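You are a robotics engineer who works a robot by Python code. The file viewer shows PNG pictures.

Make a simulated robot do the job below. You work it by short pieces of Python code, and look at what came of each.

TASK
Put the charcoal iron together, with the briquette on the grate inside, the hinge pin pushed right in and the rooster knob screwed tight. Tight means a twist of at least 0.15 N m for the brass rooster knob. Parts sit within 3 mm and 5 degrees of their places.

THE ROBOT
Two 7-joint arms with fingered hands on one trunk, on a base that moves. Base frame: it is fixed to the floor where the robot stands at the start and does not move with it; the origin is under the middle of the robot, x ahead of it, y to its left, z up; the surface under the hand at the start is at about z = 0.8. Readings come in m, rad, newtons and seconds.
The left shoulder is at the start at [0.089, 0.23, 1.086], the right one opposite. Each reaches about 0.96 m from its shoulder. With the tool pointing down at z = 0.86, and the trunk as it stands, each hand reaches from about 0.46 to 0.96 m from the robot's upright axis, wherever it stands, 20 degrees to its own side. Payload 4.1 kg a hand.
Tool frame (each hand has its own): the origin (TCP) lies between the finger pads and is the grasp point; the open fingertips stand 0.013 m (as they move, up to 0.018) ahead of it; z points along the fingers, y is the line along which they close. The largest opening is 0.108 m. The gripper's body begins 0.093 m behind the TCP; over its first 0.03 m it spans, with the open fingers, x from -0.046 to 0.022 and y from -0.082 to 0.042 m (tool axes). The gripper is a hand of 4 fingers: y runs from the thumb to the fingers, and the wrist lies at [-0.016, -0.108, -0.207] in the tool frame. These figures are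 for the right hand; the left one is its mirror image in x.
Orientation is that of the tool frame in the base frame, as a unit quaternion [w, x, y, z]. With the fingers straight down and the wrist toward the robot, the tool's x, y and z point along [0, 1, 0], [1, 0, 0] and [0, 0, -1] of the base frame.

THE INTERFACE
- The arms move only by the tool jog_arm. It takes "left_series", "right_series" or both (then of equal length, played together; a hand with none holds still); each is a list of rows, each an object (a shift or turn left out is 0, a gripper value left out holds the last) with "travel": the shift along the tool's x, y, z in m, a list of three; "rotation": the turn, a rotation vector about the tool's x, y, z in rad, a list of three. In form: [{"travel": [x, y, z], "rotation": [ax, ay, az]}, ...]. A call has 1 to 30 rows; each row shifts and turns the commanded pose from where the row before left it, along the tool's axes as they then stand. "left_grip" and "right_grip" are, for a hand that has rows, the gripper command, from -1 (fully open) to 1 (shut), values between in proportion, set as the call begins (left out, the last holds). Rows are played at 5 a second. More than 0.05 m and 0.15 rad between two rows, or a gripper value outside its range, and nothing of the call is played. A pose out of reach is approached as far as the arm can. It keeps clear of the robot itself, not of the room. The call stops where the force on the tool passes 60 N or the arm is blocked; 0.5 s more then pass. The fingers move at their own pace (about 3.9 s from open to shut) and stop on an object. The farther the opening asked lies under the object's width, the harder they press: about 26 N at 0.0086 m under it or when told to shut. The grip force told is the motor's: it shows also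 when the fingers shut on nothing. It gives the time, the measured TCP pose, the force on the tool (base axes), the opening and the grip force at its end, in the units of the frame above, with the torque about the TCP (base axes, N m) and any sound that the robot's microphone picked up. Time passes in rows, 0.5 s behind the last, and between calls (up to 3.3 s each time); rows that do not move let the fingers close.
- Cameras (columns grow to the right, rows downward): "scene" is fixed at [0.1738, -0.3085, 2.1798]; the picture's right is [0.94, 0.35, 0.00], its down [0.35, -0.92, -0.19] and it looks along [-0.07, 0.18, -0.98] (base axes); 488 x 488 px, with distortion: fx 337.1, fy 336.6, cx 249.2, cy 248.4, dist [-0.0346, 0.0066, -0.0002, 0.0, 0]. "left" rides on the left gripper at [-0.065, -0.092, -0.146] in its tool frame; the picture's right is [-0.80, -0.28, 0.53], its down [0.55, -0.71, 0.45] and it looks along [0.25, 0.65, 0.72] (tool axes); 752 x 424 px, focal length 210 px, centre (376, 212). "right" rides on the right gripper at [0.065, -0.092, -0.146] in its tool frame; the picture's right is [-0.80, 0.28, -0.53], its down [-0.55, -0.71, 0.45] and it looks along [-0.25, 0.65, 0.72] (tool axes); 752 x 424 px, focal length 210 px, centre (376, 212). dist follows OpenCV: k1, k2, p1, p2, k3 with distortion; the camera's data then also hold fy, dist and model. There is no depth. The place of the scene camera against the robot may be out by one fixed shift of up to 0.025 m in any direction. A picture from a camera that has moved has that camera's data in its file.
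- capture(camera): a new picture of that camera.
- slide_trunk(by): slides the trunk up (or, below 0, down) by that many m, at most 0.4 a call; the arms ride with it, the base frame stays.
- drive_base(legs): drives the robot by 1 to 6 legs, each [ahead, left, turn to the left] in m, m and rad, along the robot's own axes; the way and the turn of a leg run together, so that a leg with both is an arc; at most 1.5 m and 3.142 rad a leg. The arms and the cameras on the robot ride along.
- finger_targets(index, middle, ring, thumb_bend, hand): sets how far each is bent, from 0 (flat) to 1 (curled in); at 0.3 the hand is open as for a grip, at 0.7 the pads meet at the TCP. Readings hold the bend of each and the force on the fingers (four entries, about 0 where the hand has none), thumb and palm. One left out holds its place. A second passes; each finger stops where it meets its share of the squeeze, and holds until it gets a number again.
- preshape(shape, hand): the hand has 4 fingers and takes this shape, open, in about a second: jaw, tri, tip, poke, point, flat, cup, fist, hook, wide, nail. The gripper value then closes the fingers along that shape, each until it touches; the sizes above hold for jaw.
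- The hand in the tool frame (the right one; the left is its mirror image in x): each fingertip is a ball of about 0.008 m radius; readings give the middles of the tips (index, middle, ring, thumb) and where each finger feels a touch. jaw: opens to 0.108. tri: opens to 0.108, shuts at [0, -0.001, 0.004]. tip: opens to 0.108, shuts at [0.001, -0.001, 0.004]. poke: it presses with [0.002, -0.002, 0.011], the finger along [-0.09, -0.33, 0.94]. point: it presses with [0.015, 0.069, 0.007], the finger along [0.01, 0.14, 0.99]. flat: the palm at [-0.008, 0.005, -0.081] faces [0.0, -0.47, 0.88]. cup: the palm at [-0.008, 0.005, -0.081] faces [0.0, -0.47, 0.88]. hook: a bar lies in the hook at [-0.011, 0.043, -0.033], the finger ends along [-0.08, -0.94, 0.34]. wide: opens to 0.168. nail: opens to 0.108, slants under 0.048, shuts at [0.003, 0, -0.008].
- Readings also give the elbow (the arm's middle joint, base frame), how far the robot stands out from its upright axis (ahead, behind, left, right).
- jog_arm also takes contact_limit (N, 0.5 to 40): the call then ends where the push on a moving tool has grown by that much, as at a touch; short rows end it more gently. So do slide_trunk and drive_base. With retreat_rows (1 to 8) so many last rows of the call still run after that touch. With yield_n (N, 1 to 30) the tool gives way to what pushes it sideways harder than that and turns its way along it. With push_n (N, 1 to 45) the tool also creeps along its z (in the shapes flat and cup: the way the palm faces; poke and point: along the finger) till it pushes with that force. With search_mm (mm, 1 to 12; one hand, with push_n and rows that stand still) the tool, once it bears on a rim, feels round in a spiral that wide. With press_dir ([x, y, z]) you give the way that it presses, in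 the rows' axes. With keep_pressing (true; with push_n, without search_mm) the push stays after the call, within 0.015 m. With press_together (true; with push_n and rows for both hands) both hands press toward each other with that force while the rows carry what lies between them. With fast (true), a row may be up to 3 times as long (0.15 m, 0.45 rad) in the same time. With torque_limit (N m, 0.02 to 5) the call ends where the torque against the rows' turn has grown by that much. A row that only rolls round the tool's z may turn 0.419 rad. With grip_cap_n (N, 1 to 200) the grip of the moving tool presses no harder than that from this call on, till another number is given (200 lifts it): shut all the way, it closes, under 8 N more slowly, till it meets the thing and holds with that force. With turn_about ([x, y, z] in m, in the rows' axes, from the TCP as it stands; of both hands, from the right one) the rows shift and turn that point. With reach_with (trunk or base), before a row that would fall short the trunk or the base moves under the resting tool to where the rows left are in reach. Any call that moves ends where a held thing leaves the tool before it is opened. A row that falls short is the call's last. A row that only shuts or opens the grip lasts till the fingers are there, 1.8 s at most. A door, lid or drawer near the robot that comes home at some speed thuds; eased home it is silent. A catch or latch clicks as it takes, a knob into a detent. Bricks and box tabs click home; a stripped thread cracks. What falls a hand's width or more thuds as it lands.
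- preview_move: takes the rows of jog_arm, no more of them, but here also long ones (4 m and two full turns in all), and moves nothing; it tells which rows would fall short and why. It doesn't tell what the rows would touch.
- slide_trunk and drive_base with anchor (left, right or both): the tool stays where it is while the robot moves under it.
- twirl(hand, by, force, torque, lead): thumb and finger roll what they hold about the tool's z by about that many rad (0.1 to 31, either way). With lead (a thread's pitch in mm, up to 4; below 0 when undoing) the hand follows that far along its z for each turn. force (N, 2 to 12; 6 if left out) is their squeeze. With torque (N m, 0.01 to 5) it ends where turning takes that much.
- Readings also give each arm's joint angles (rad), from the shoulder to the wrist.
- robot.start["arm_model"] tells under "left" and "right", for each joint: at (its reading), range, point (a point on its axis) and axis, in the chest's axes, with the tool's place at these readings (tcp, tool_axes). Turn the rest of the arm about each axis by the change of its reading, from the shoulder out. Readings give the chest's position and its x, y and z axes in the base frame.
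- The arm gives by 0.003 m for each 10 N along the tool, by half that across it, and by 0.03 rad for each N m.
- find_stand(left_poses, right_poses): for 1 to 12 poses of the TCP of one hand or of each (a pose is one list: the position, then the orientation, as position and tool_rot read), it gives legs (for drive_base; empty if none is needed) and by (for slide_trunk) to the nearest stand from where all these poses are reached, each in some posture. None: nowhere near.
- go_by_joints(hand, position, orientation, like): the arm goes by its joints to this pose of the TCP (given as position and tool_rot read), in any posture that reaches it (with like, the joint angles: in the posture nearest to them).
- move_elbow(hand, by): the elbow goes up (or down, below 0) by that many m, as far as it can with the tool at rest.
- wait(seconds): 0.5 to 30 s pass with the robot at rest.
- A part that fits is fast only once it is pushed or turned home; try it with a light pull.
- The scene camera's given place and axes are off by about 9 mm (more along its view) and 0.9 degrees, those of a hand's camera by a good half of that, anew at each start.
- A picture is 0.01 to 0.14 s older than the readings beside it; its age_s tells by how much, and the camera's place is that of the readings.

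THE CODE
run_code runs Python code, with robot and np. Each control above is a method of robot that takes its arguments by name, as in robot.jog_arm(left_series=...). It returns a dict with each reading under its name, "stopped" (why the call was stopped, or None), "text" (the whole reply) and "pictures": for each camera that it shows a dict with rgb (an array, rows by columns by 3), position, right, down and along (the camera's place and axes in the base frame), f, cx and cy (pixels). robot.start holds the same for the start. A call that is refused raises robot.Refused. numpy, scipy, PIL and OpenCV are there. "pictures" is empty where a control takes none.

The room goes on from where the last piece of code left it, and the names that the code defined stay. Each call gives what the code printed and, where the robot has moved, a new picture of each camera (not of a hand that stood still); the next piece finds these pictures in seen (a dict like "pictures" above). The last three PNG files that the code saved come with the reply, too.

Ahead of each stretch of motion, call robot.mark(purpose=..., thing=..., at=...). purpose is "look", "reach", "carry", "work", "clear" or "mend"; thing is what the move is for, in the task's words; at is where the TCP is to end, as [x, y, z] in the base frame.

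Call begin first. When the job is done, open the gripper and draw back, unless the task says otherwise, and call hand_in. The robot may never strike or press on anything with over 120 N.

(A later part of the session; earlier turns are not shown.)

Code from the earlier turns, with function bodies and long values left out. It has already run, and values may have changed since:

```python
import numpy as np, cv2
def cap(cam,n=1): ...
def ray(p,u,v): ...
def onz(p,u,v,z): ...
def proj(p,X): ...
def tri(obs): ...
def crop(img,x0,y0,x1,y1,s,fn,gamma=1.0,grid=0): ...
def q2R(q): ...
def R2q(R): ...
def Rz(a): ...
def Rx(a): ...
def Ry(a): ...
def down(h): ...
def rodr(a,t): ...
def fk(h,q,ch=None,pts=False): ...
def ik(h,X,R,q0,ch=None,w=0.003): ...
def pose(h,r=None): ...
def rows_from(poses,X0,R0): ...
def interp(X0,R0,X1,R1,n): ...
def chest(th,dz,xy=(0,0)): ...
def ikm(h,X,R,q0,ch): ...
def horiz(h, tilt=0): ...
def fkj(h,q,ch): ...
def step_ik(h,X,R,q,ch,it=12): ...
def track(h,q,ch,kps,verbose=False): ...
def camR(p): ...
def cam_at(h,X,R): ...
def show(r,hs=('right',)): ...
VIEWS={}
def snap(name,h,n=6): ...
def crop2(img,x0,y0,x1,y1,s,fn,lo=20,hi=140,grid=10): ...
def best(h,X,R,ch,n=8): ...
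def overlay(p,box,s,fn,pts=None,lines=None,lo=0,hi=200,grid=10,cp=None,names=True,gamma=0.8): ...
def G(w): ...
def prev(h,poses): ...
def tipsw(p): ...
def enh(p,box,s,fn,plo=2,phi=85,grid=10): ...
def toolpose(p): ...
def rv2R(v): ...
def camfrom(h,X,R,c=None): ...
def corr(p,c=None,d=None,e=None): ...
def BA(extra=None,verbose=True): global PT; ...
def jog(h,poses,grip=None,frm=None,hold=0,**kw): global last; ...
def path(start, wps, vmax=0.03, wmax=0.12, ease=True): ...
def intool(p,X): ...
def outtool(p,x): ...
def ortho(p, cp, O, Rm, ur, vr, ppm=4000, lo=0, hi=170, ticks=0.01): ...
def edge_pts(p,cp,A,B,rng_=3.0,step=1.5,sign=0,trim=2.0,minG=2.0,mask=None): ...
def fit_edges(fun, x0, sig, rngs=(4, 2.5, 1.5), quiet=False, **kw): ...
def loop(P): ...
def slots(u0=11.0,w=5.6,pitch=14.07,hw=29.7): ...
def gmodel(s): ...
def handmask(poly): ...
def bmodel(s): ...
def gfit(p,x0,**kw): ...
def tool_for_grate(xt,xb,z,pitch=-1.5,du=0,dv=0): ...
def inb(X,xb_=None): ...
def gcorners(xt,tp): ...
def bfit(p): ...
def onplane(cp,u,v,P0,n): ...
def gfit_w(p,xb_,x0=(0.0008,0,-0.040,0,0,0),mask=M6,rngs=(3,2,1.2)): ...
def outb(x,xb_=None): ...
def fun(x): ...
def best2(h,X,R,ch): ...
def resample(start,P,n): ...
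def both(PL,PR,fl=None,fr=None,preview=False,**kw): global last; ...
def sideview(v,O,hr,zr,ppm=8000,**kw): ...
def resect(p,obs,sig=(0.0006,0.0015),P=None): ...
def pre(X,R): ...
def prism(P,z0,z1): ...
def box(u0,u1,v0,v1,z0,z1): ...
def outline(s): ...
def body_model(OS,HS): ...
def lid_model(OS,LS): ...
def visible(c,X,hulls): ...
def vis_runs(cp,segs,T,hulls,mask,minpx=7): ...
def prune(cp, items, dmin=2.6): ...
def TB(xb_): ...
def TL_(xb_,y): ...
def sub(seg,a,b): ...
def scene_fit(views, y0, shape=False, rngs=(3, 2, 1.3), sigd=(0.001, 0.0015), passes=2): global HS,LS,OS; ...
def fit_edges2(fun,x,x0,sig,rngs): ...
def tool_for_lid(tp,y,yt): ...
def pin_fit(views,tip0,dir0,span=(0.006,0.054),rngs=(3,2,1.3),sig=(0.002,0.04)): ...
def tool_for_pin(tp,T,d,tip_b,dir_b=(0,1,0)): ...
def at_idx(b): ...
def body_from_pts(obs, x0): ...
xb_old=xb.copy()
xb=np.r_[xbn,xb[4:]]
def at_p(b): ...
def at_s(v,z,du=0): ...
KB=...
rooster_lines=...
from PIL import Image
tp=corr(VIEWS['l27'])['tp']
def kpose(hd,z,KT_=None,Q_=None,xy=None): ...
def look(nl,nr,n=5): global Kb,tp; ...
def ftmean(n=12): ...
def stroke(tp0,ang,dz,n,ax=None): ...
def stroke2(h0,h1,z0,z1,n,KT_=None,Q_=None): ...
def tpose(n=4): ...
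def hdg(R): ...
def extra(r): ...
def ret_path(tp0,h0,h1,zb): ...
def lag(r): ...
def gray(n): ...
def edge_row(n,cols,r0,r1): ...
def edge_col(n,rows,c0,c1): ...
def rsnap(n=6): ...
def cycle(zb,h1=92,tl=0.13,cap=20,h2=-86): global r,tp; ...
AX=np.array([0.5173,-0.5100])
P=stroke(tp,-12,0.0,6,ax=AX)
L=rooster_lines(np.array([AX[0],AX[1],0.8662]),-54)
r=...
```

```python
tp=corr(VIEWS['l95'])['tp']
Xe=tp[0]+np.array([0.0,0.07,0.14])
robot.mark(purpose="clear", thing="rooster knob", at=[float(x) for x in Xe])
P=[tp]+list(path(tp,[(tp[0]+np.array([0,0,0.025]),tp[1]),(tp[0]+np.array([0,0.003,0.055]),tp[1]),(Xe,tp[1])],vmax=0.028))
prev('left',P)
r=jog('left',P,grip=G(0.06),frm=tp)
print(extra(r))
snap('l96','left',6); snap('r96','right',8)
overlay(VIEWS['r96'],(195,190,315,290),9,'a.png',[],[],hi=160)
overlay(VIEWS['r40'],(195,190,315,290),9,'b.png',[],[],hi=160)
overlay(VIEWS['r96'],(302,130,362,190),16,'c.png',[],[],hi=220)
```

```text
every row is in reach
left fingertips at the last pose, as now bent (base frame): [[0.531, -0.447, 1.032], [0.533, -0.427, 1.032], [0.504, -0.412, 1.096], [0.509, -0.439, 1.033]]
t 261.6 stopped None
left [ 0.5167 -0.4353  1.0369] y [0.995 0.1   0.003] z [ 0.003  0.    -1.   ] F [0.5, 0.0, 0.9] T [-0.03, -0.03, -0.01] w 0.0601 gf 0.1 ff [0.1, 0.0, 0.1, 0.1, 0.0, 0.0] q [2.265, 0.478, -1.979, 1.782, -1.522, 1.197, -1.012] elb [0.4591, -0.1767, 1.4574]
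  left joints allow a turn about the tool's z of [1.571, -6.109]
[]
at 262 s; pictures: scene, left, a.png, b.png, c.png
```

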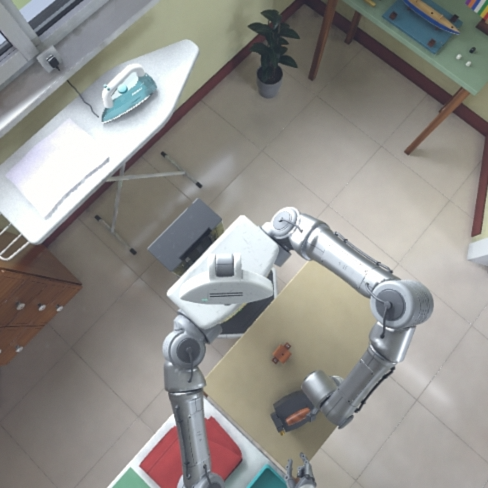

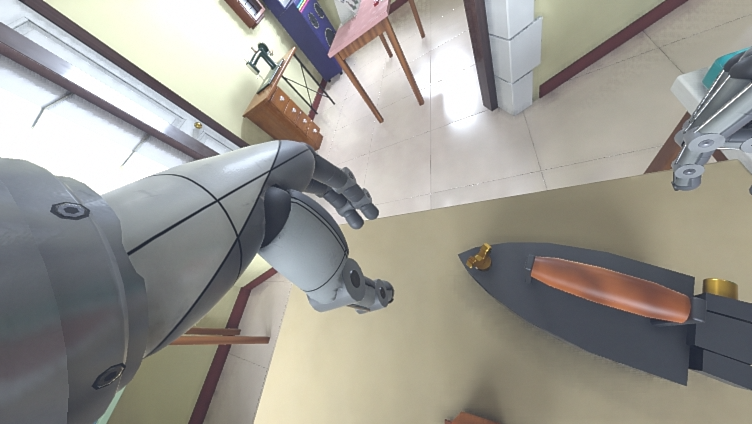

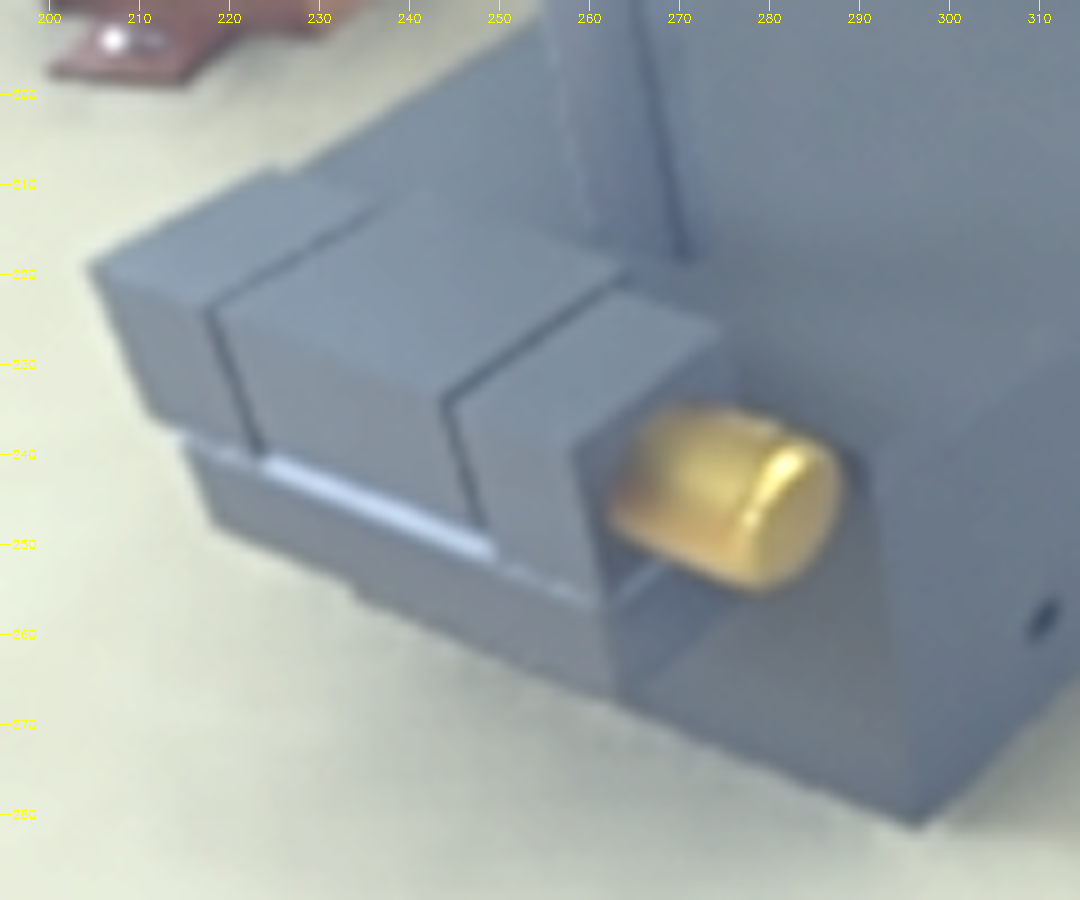

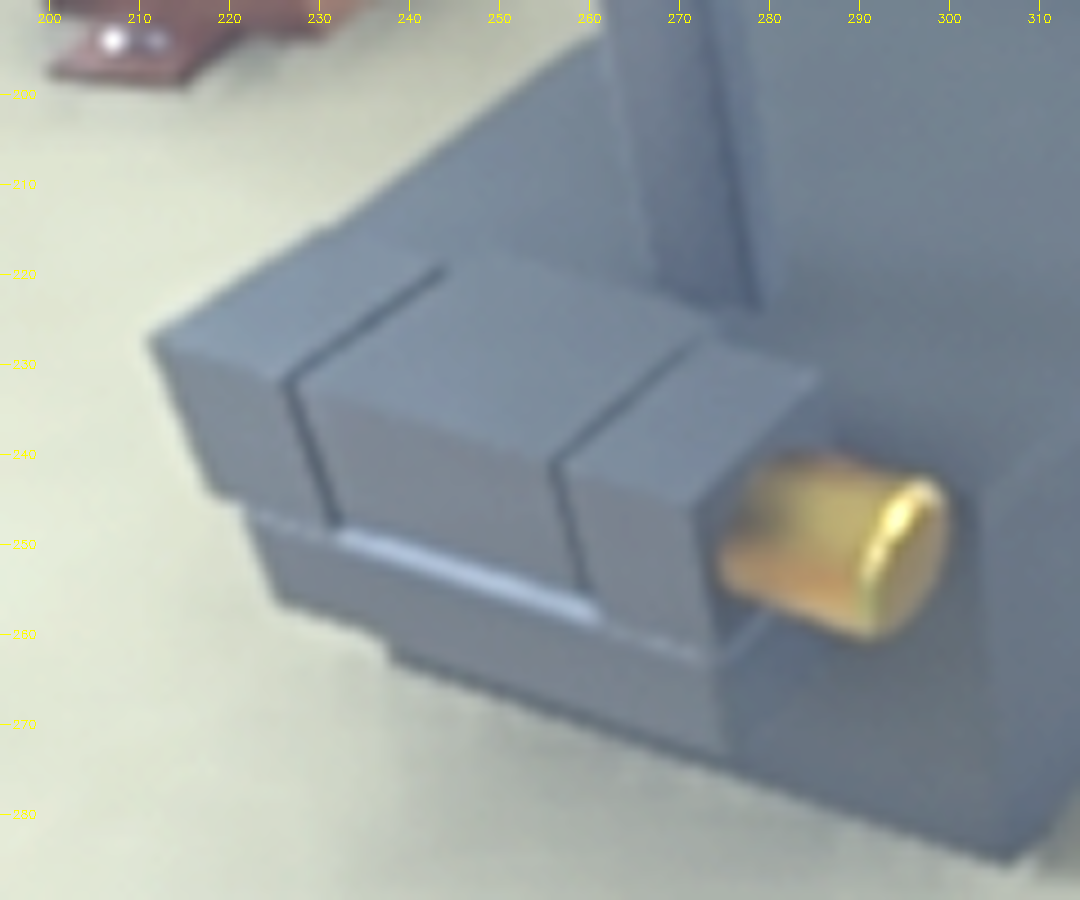

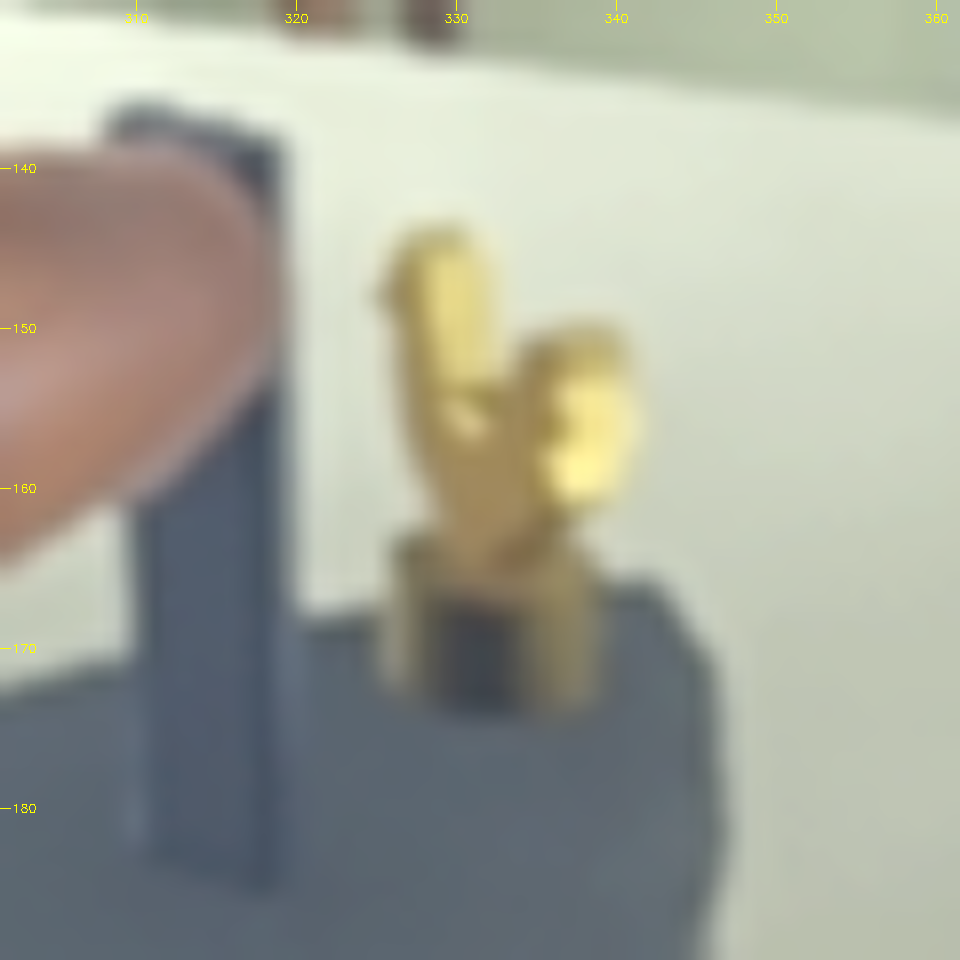

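```python
print(KB); print('old',xb_old[:4], 'prev',xb[:4])
cr=corr(VIEWS['r96']); cl=corr(VIEWS['l96']); c40=corr(VIEWS['r40'])
# lug-top corners and handle points: before (r40) and now (r96)
zt=xb[2]+max(np.array(v)[2] for v in KB.values())*(0.001 if max(abs(np.array(list(KB.values()))).ravel())>1 else 1)
print('lug top z',zt)
A=[onz(c40,*p,zt) for p in [(211,227.5),(271.5,246),(286,231)]]
B=[onz(cr,*p,zt) for p in [(204,219),(258,240),(275,226)]]
A.append(np.array([0.5191,-0.5126,0.866]))
k=tri([(cr,332.3,171.6),(cl,484,262.5)]); print('knob base',k)
B.append(onz(cr,332.3,171.6,0.8665))
A=np.array(A)[:,:2];B=np.array(B)[:,:2]; print(A,B)
a=A-A.mean(0); b=B-B.mean(0)
th=np.arctan2((a[:,0]*b[:,1]-a[:,1]*b[:,0]).sum(),(a*b).sum()); print('turn',np.degrees(th))
R2=np.array([[np.cos(th),-np.sin(th)],[np.sin(th),np.cos(th)]])
xb_prev=xb.copy(); xb=xb.copy()
xb[:2]=R2@(xb[:2]-A.mean(0))+B.mean(0); xb[3]+=np.degrees(th); print('now',xb[:4])
def cen(x): return x[:2]+0.085*np.array([np.cos(np.radians(x[3])),np.sin(np.radians(x[3]))])
print('centre shift from start',cen(xb)-cen(xb_old),'turn',xb[3]-xb_old[3])
O=outb([160.2,0,5.7]); print(O)
L=rooster_lines(O,-61)
overlay(VIEWS['l96'],(445,225,525,295),13,'a.png',[],L)
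overlay(VIEWS['r96'],(302,130,362,190),16,'b.png',[],L,hi=220)
overlay(VIEWS['r96'],(190,120,370,300),6,'c.png',[],[],hi=120)
```

```text
{'a': array([ 0.3778, -0.6403,  0.8795]), 'b': array([ 0.4263, -0.6787,  0.8795]), 'c': array([ 0.4397, -0.6619,  0.8795]), 'd': array([ 0.3911, -0.6234,  0.8795]), 'e': array([ 0.4552, -0.6877,  0.8688])}
old [ 0.4315 -0.644   0.8608 60.2671] prev [ 0.4202 -0.638   0.8608 51.6068]
lug top z 1.740349957070789
knob base (array([ 0.5198, -0.5107,  0.8672]), [0.0001573870774201589, 0.00015738707742029762])
[[ 0.7758 -1.8287]
 [ 0.5185 -1.6285]
 [ 0.4507 -1.7209]
 [ 0.5191 -0.5126]] [[ 0.817  -1.9086]
 [ 0.5743 -1.6854]
 [ 0.4993 -1.7745]
 [ 0.5203 -0.5091]]
turn 1.5361352497210963
now [ 0.4359 -0.6889  0.8608 53.1429]
centre shift from start [ 0.0132 -0.0507] turn -7.1241712840844045
[ 0.532  -0.5608  0.8665]
at 262 s; pictures: a.png, b.png, c.png
```

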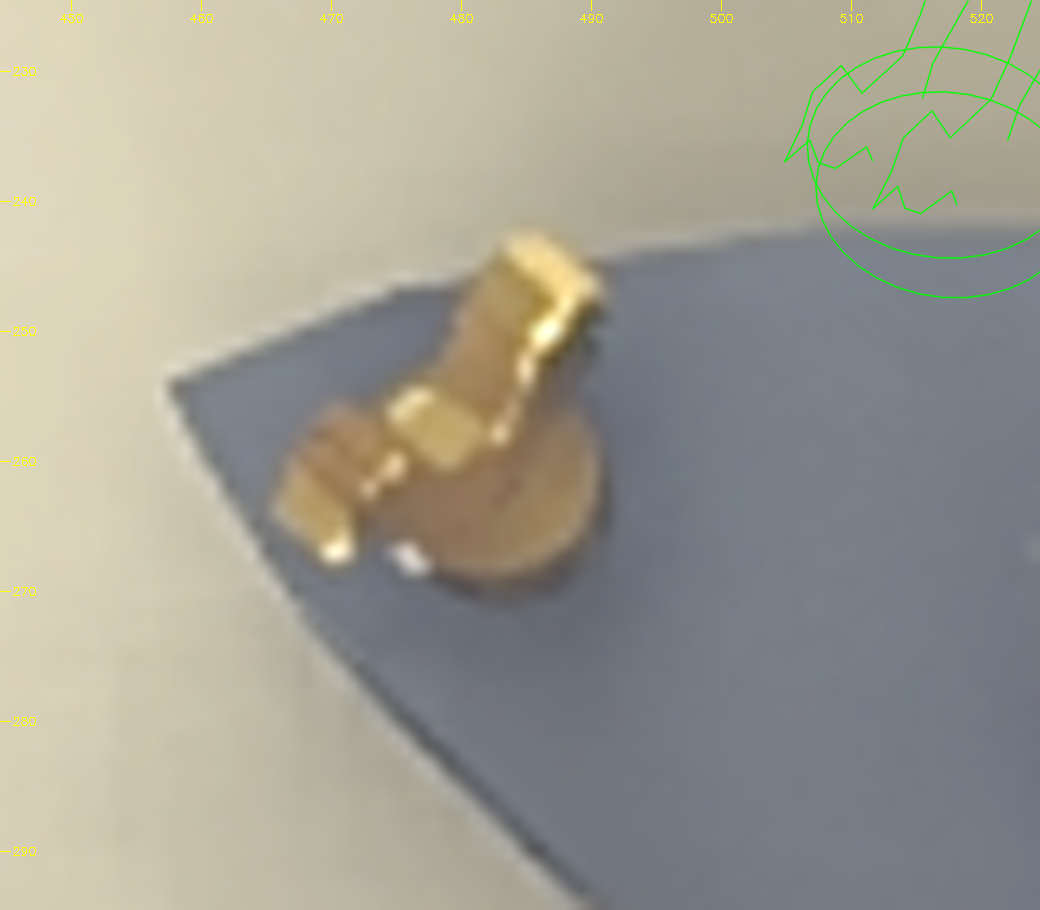

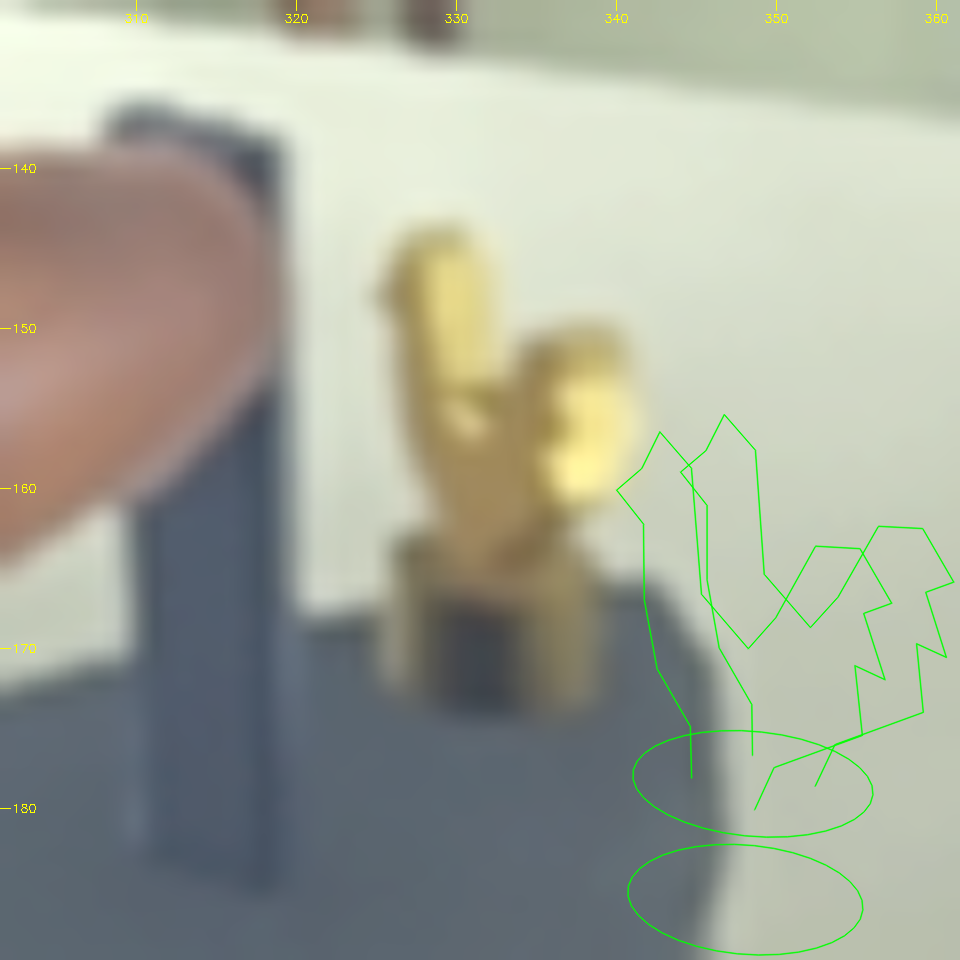

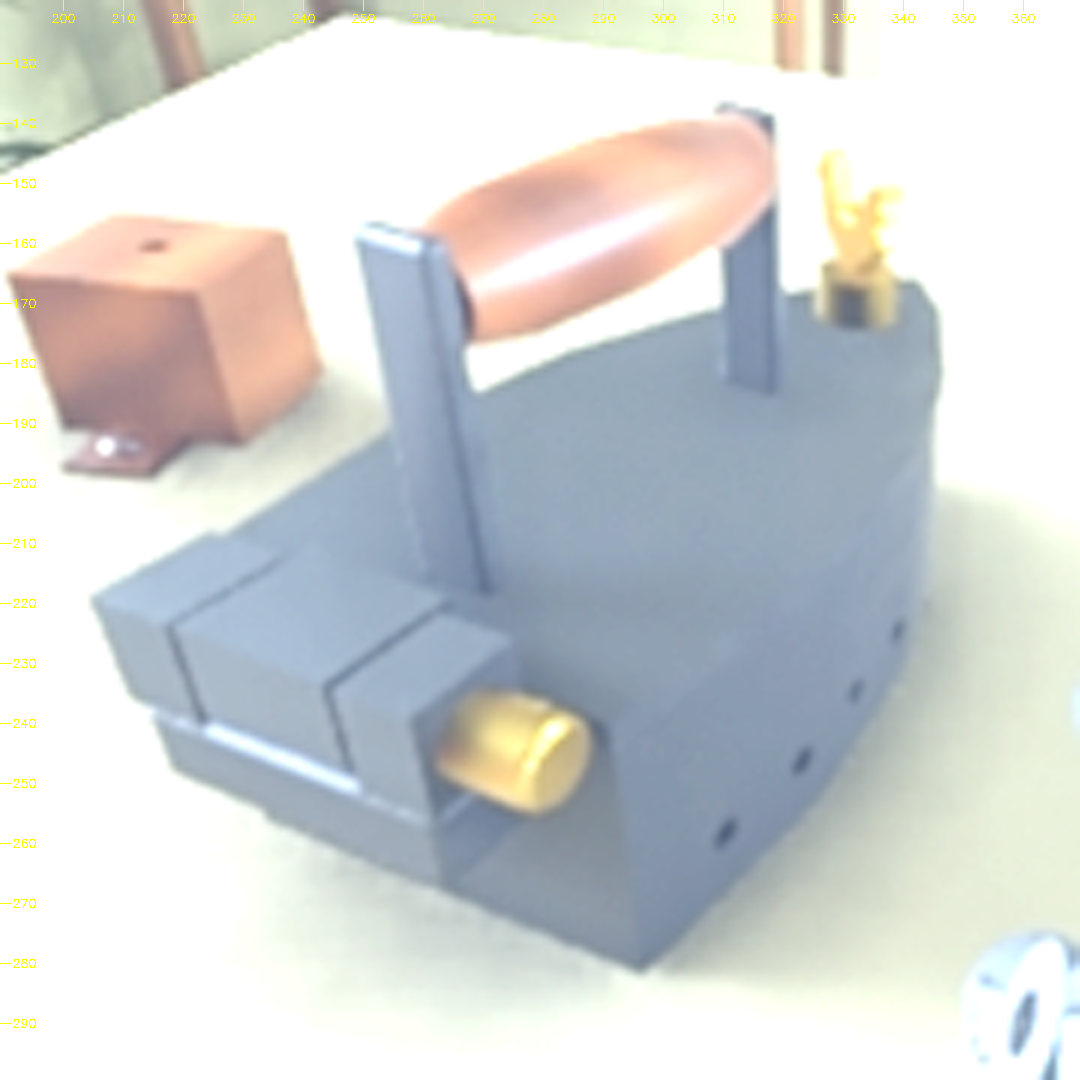

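```python
xb=xb_prev.copy(); zt=0.8795
A=[onz(c40,*p,zt) for p in [(211,227.5),(271.5,246),(286,231)]]+[np.array([0.5191,-0.5126,0.866])]
B=[onz(cr,*p,zt) for p in [(204,219),(258,240),(275,226)]]+[k[0]]
A=np.array(A)[:,:2];B=np.array(B)[:,:2]; print(A,B)
a=A-A.mean(0); b=B-B.mean(0)
th=np.arctan2((a[:,0]*b[:,1]-a[:,1]*b[:,0]).sum(),(a*b).sum()); print('turn',np.degrees(th))
R2=np.array([[np.cos(th),-np.sin(th)],[np.sin(th),np.cos(th)]])
xb[:2]=R2@(xb[:2]-A.mean(0))+B.mean(0); xb[3]+=np.degrees(th); print('now',xb[:4])
print('centre shift from start',cen(xb)-cen(xb_old),'rear',xb[:2]-xb_old[:2],'turn',xb[3]-xb_old[3])
O=outb([160.2,0,5.7]); print(O)
L=rooster_lines(O,-61)
overlay(VIEWS['l96'],(445,225,525,295),13,'a.png',[],L)
overlay(VIEWS['r96'],(302,130,362,190),16,'b.png',[],L,hi=220)
overlay(VIEWS['l96'],(660,255,752,395),7,'c.png',[],[],hi=160)
```

```text
[[ 0.3783 -0.6421]
 [ 0.4267 -0.6798]
 [ 0.4395 -0.6624]
 [ 0.5191 -0.5126]] [[ 0.3707 -0.6276]
 [ 0.4162 -0.6695]
 [ 0.4304 -0.6527]
 [ 0.5198 -0.5107]]
turn -4.3220204848828
now [ 0.4125 -0.6273  0.8608 47.2848]
centre shift from start [-0.0035  0.0053] rear [-0.019   0.0167] turn -12.982327018688302
[ 0.5212 -0.5096  0.8665]
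at 262 s; pictures: a.png, b.png, c.png
```

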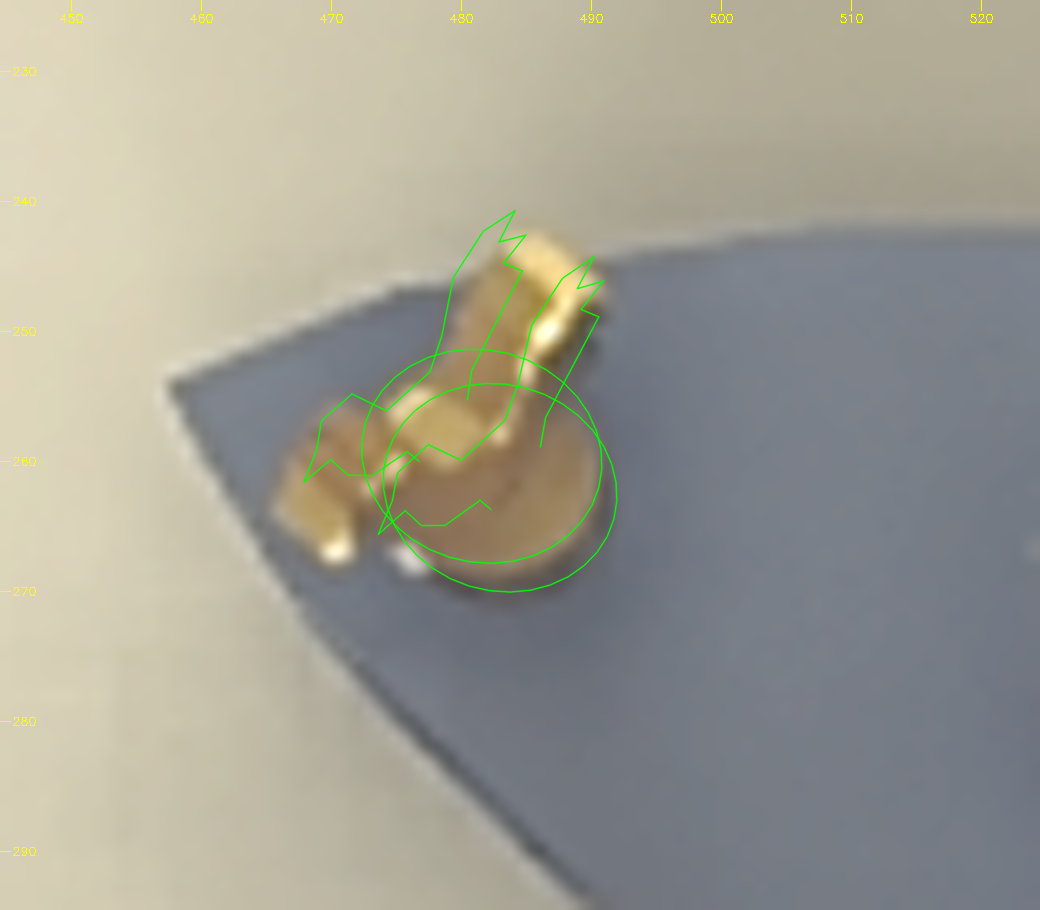

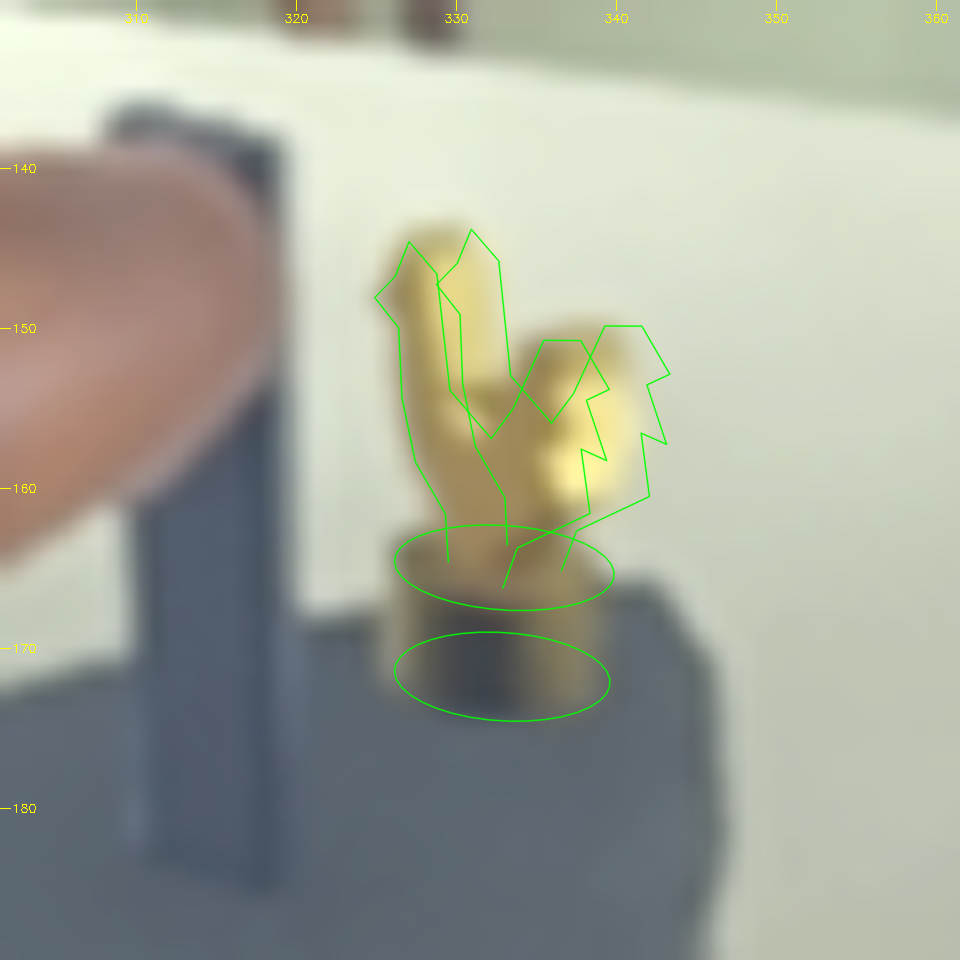

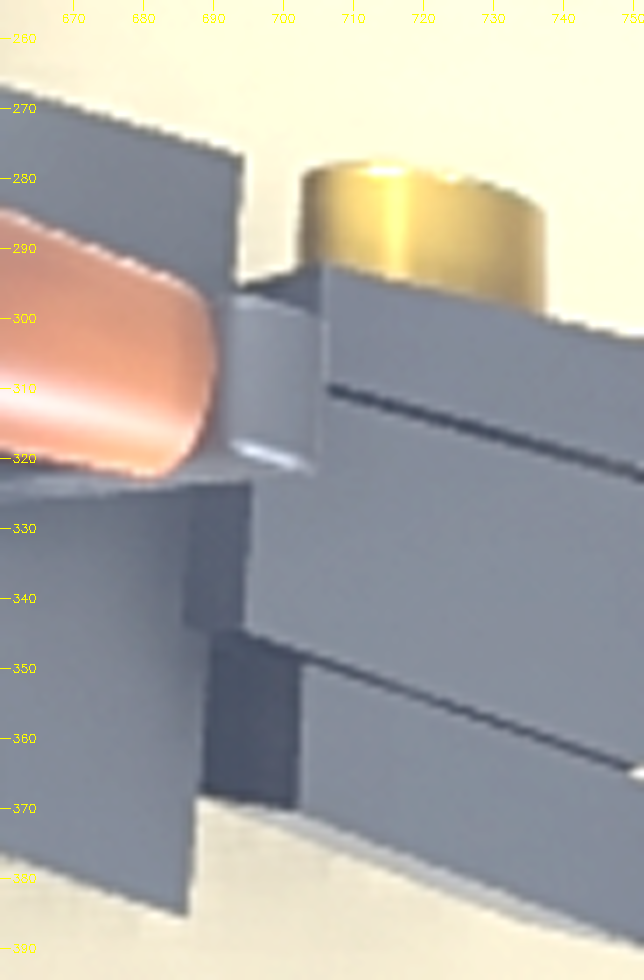

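```python
tr=corr(VIEWS['r96'])['tp']
Xe=tr[0]+np.array([0.01,-0.05,0.10])
P=path(tr,[(Xe,tr[1])],vmax=0.028)
prev('right',P)
robot.mark(purpose="clear", thing="charcoal iron", at=[float(x) for x in Xe])
r=jog('right',P,grip=G(0.06),frm=tr)
print(extra(r))
snap('r97','right',6)
overlay(VIEWS['r97'],(190,150,370,330),6,'a.png',[],[],hi=170)
```

```text
every row is in reach
right fingertips at the last pose, as now bent (base frame): [[0.524, -0.755, 0.992], [0.528, -0.807, 1.027], [0.542, -0.822, 1.025], [0.497, -0.792, 0.981]]
t 263.5 stopped None
right [ 0.5106 -0.7748  0.9907] y [0.601 0.757 0.257] z [-0.25   0.483 -0.839] F [0.7, 0.1, -0.6] T [-0.03, -0.02, 0.03] w 0.0592 gf 0.0 ff [0.0, 0.0, 0.0, 0.0, 0.0, 0.0] q [1.388, 1.007, -1.99, 0.723, 0.019, 1.632, 1.616] elb [0.2184, -0.7962, 1.2039]
  right joints allow a turn about the tool's z of [1.396, -0.175]
["right joints allow a turn about the tool's z of: [1.396, -0.175]"]
at 264 s; pictures: scene, right, a.png
```

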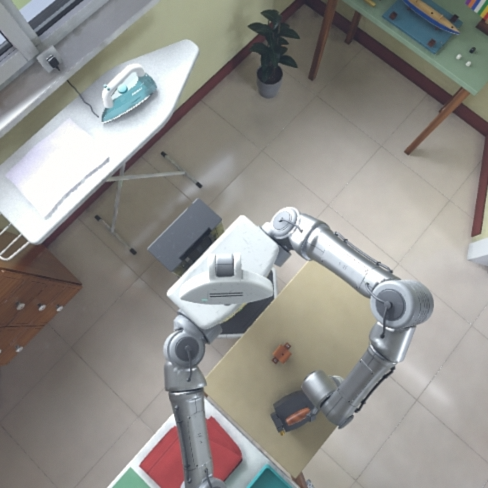

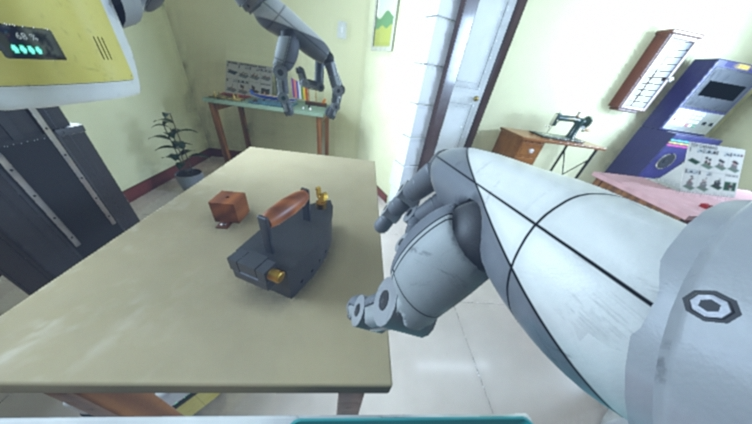

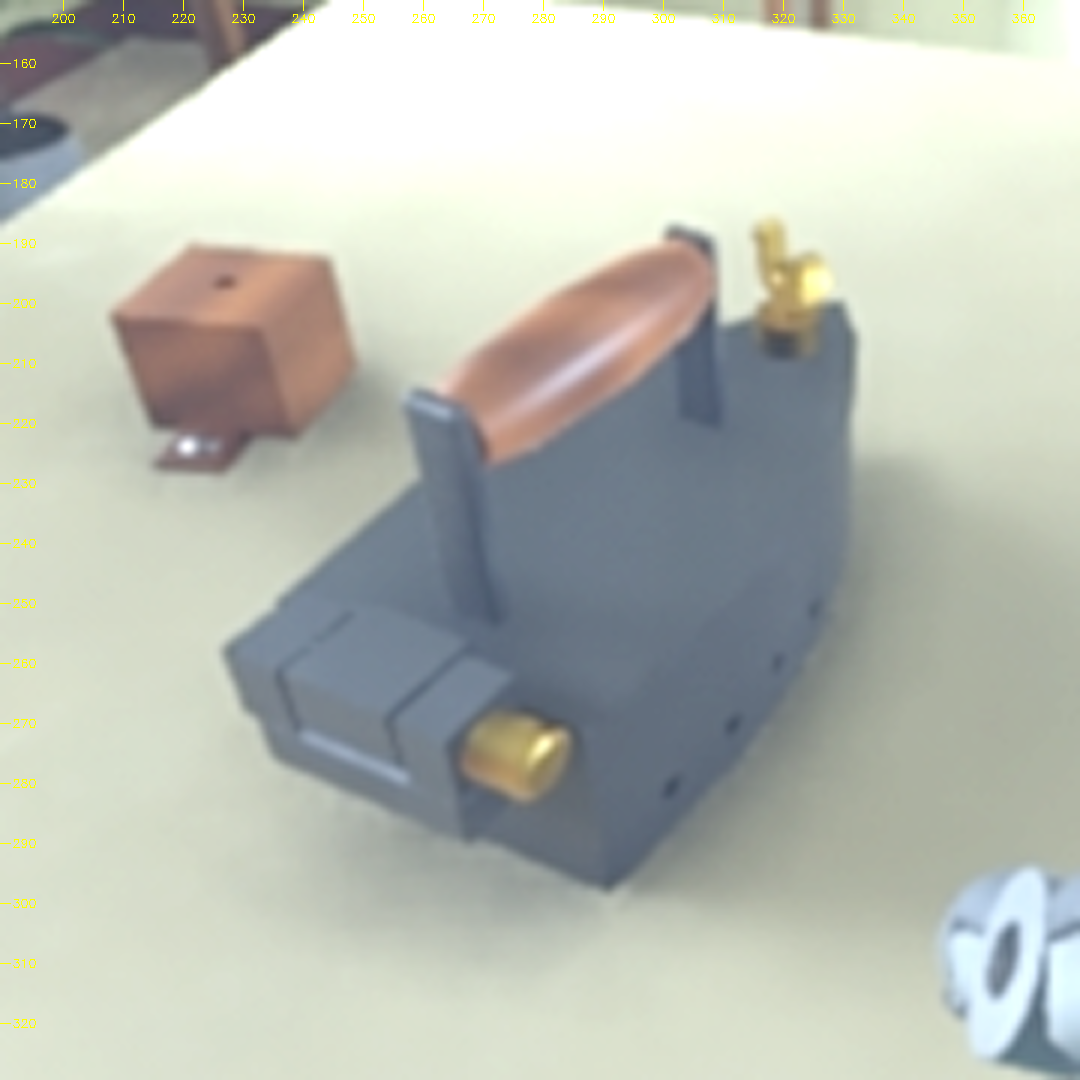

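Request:
hand_in()

```text
Handed in.
```

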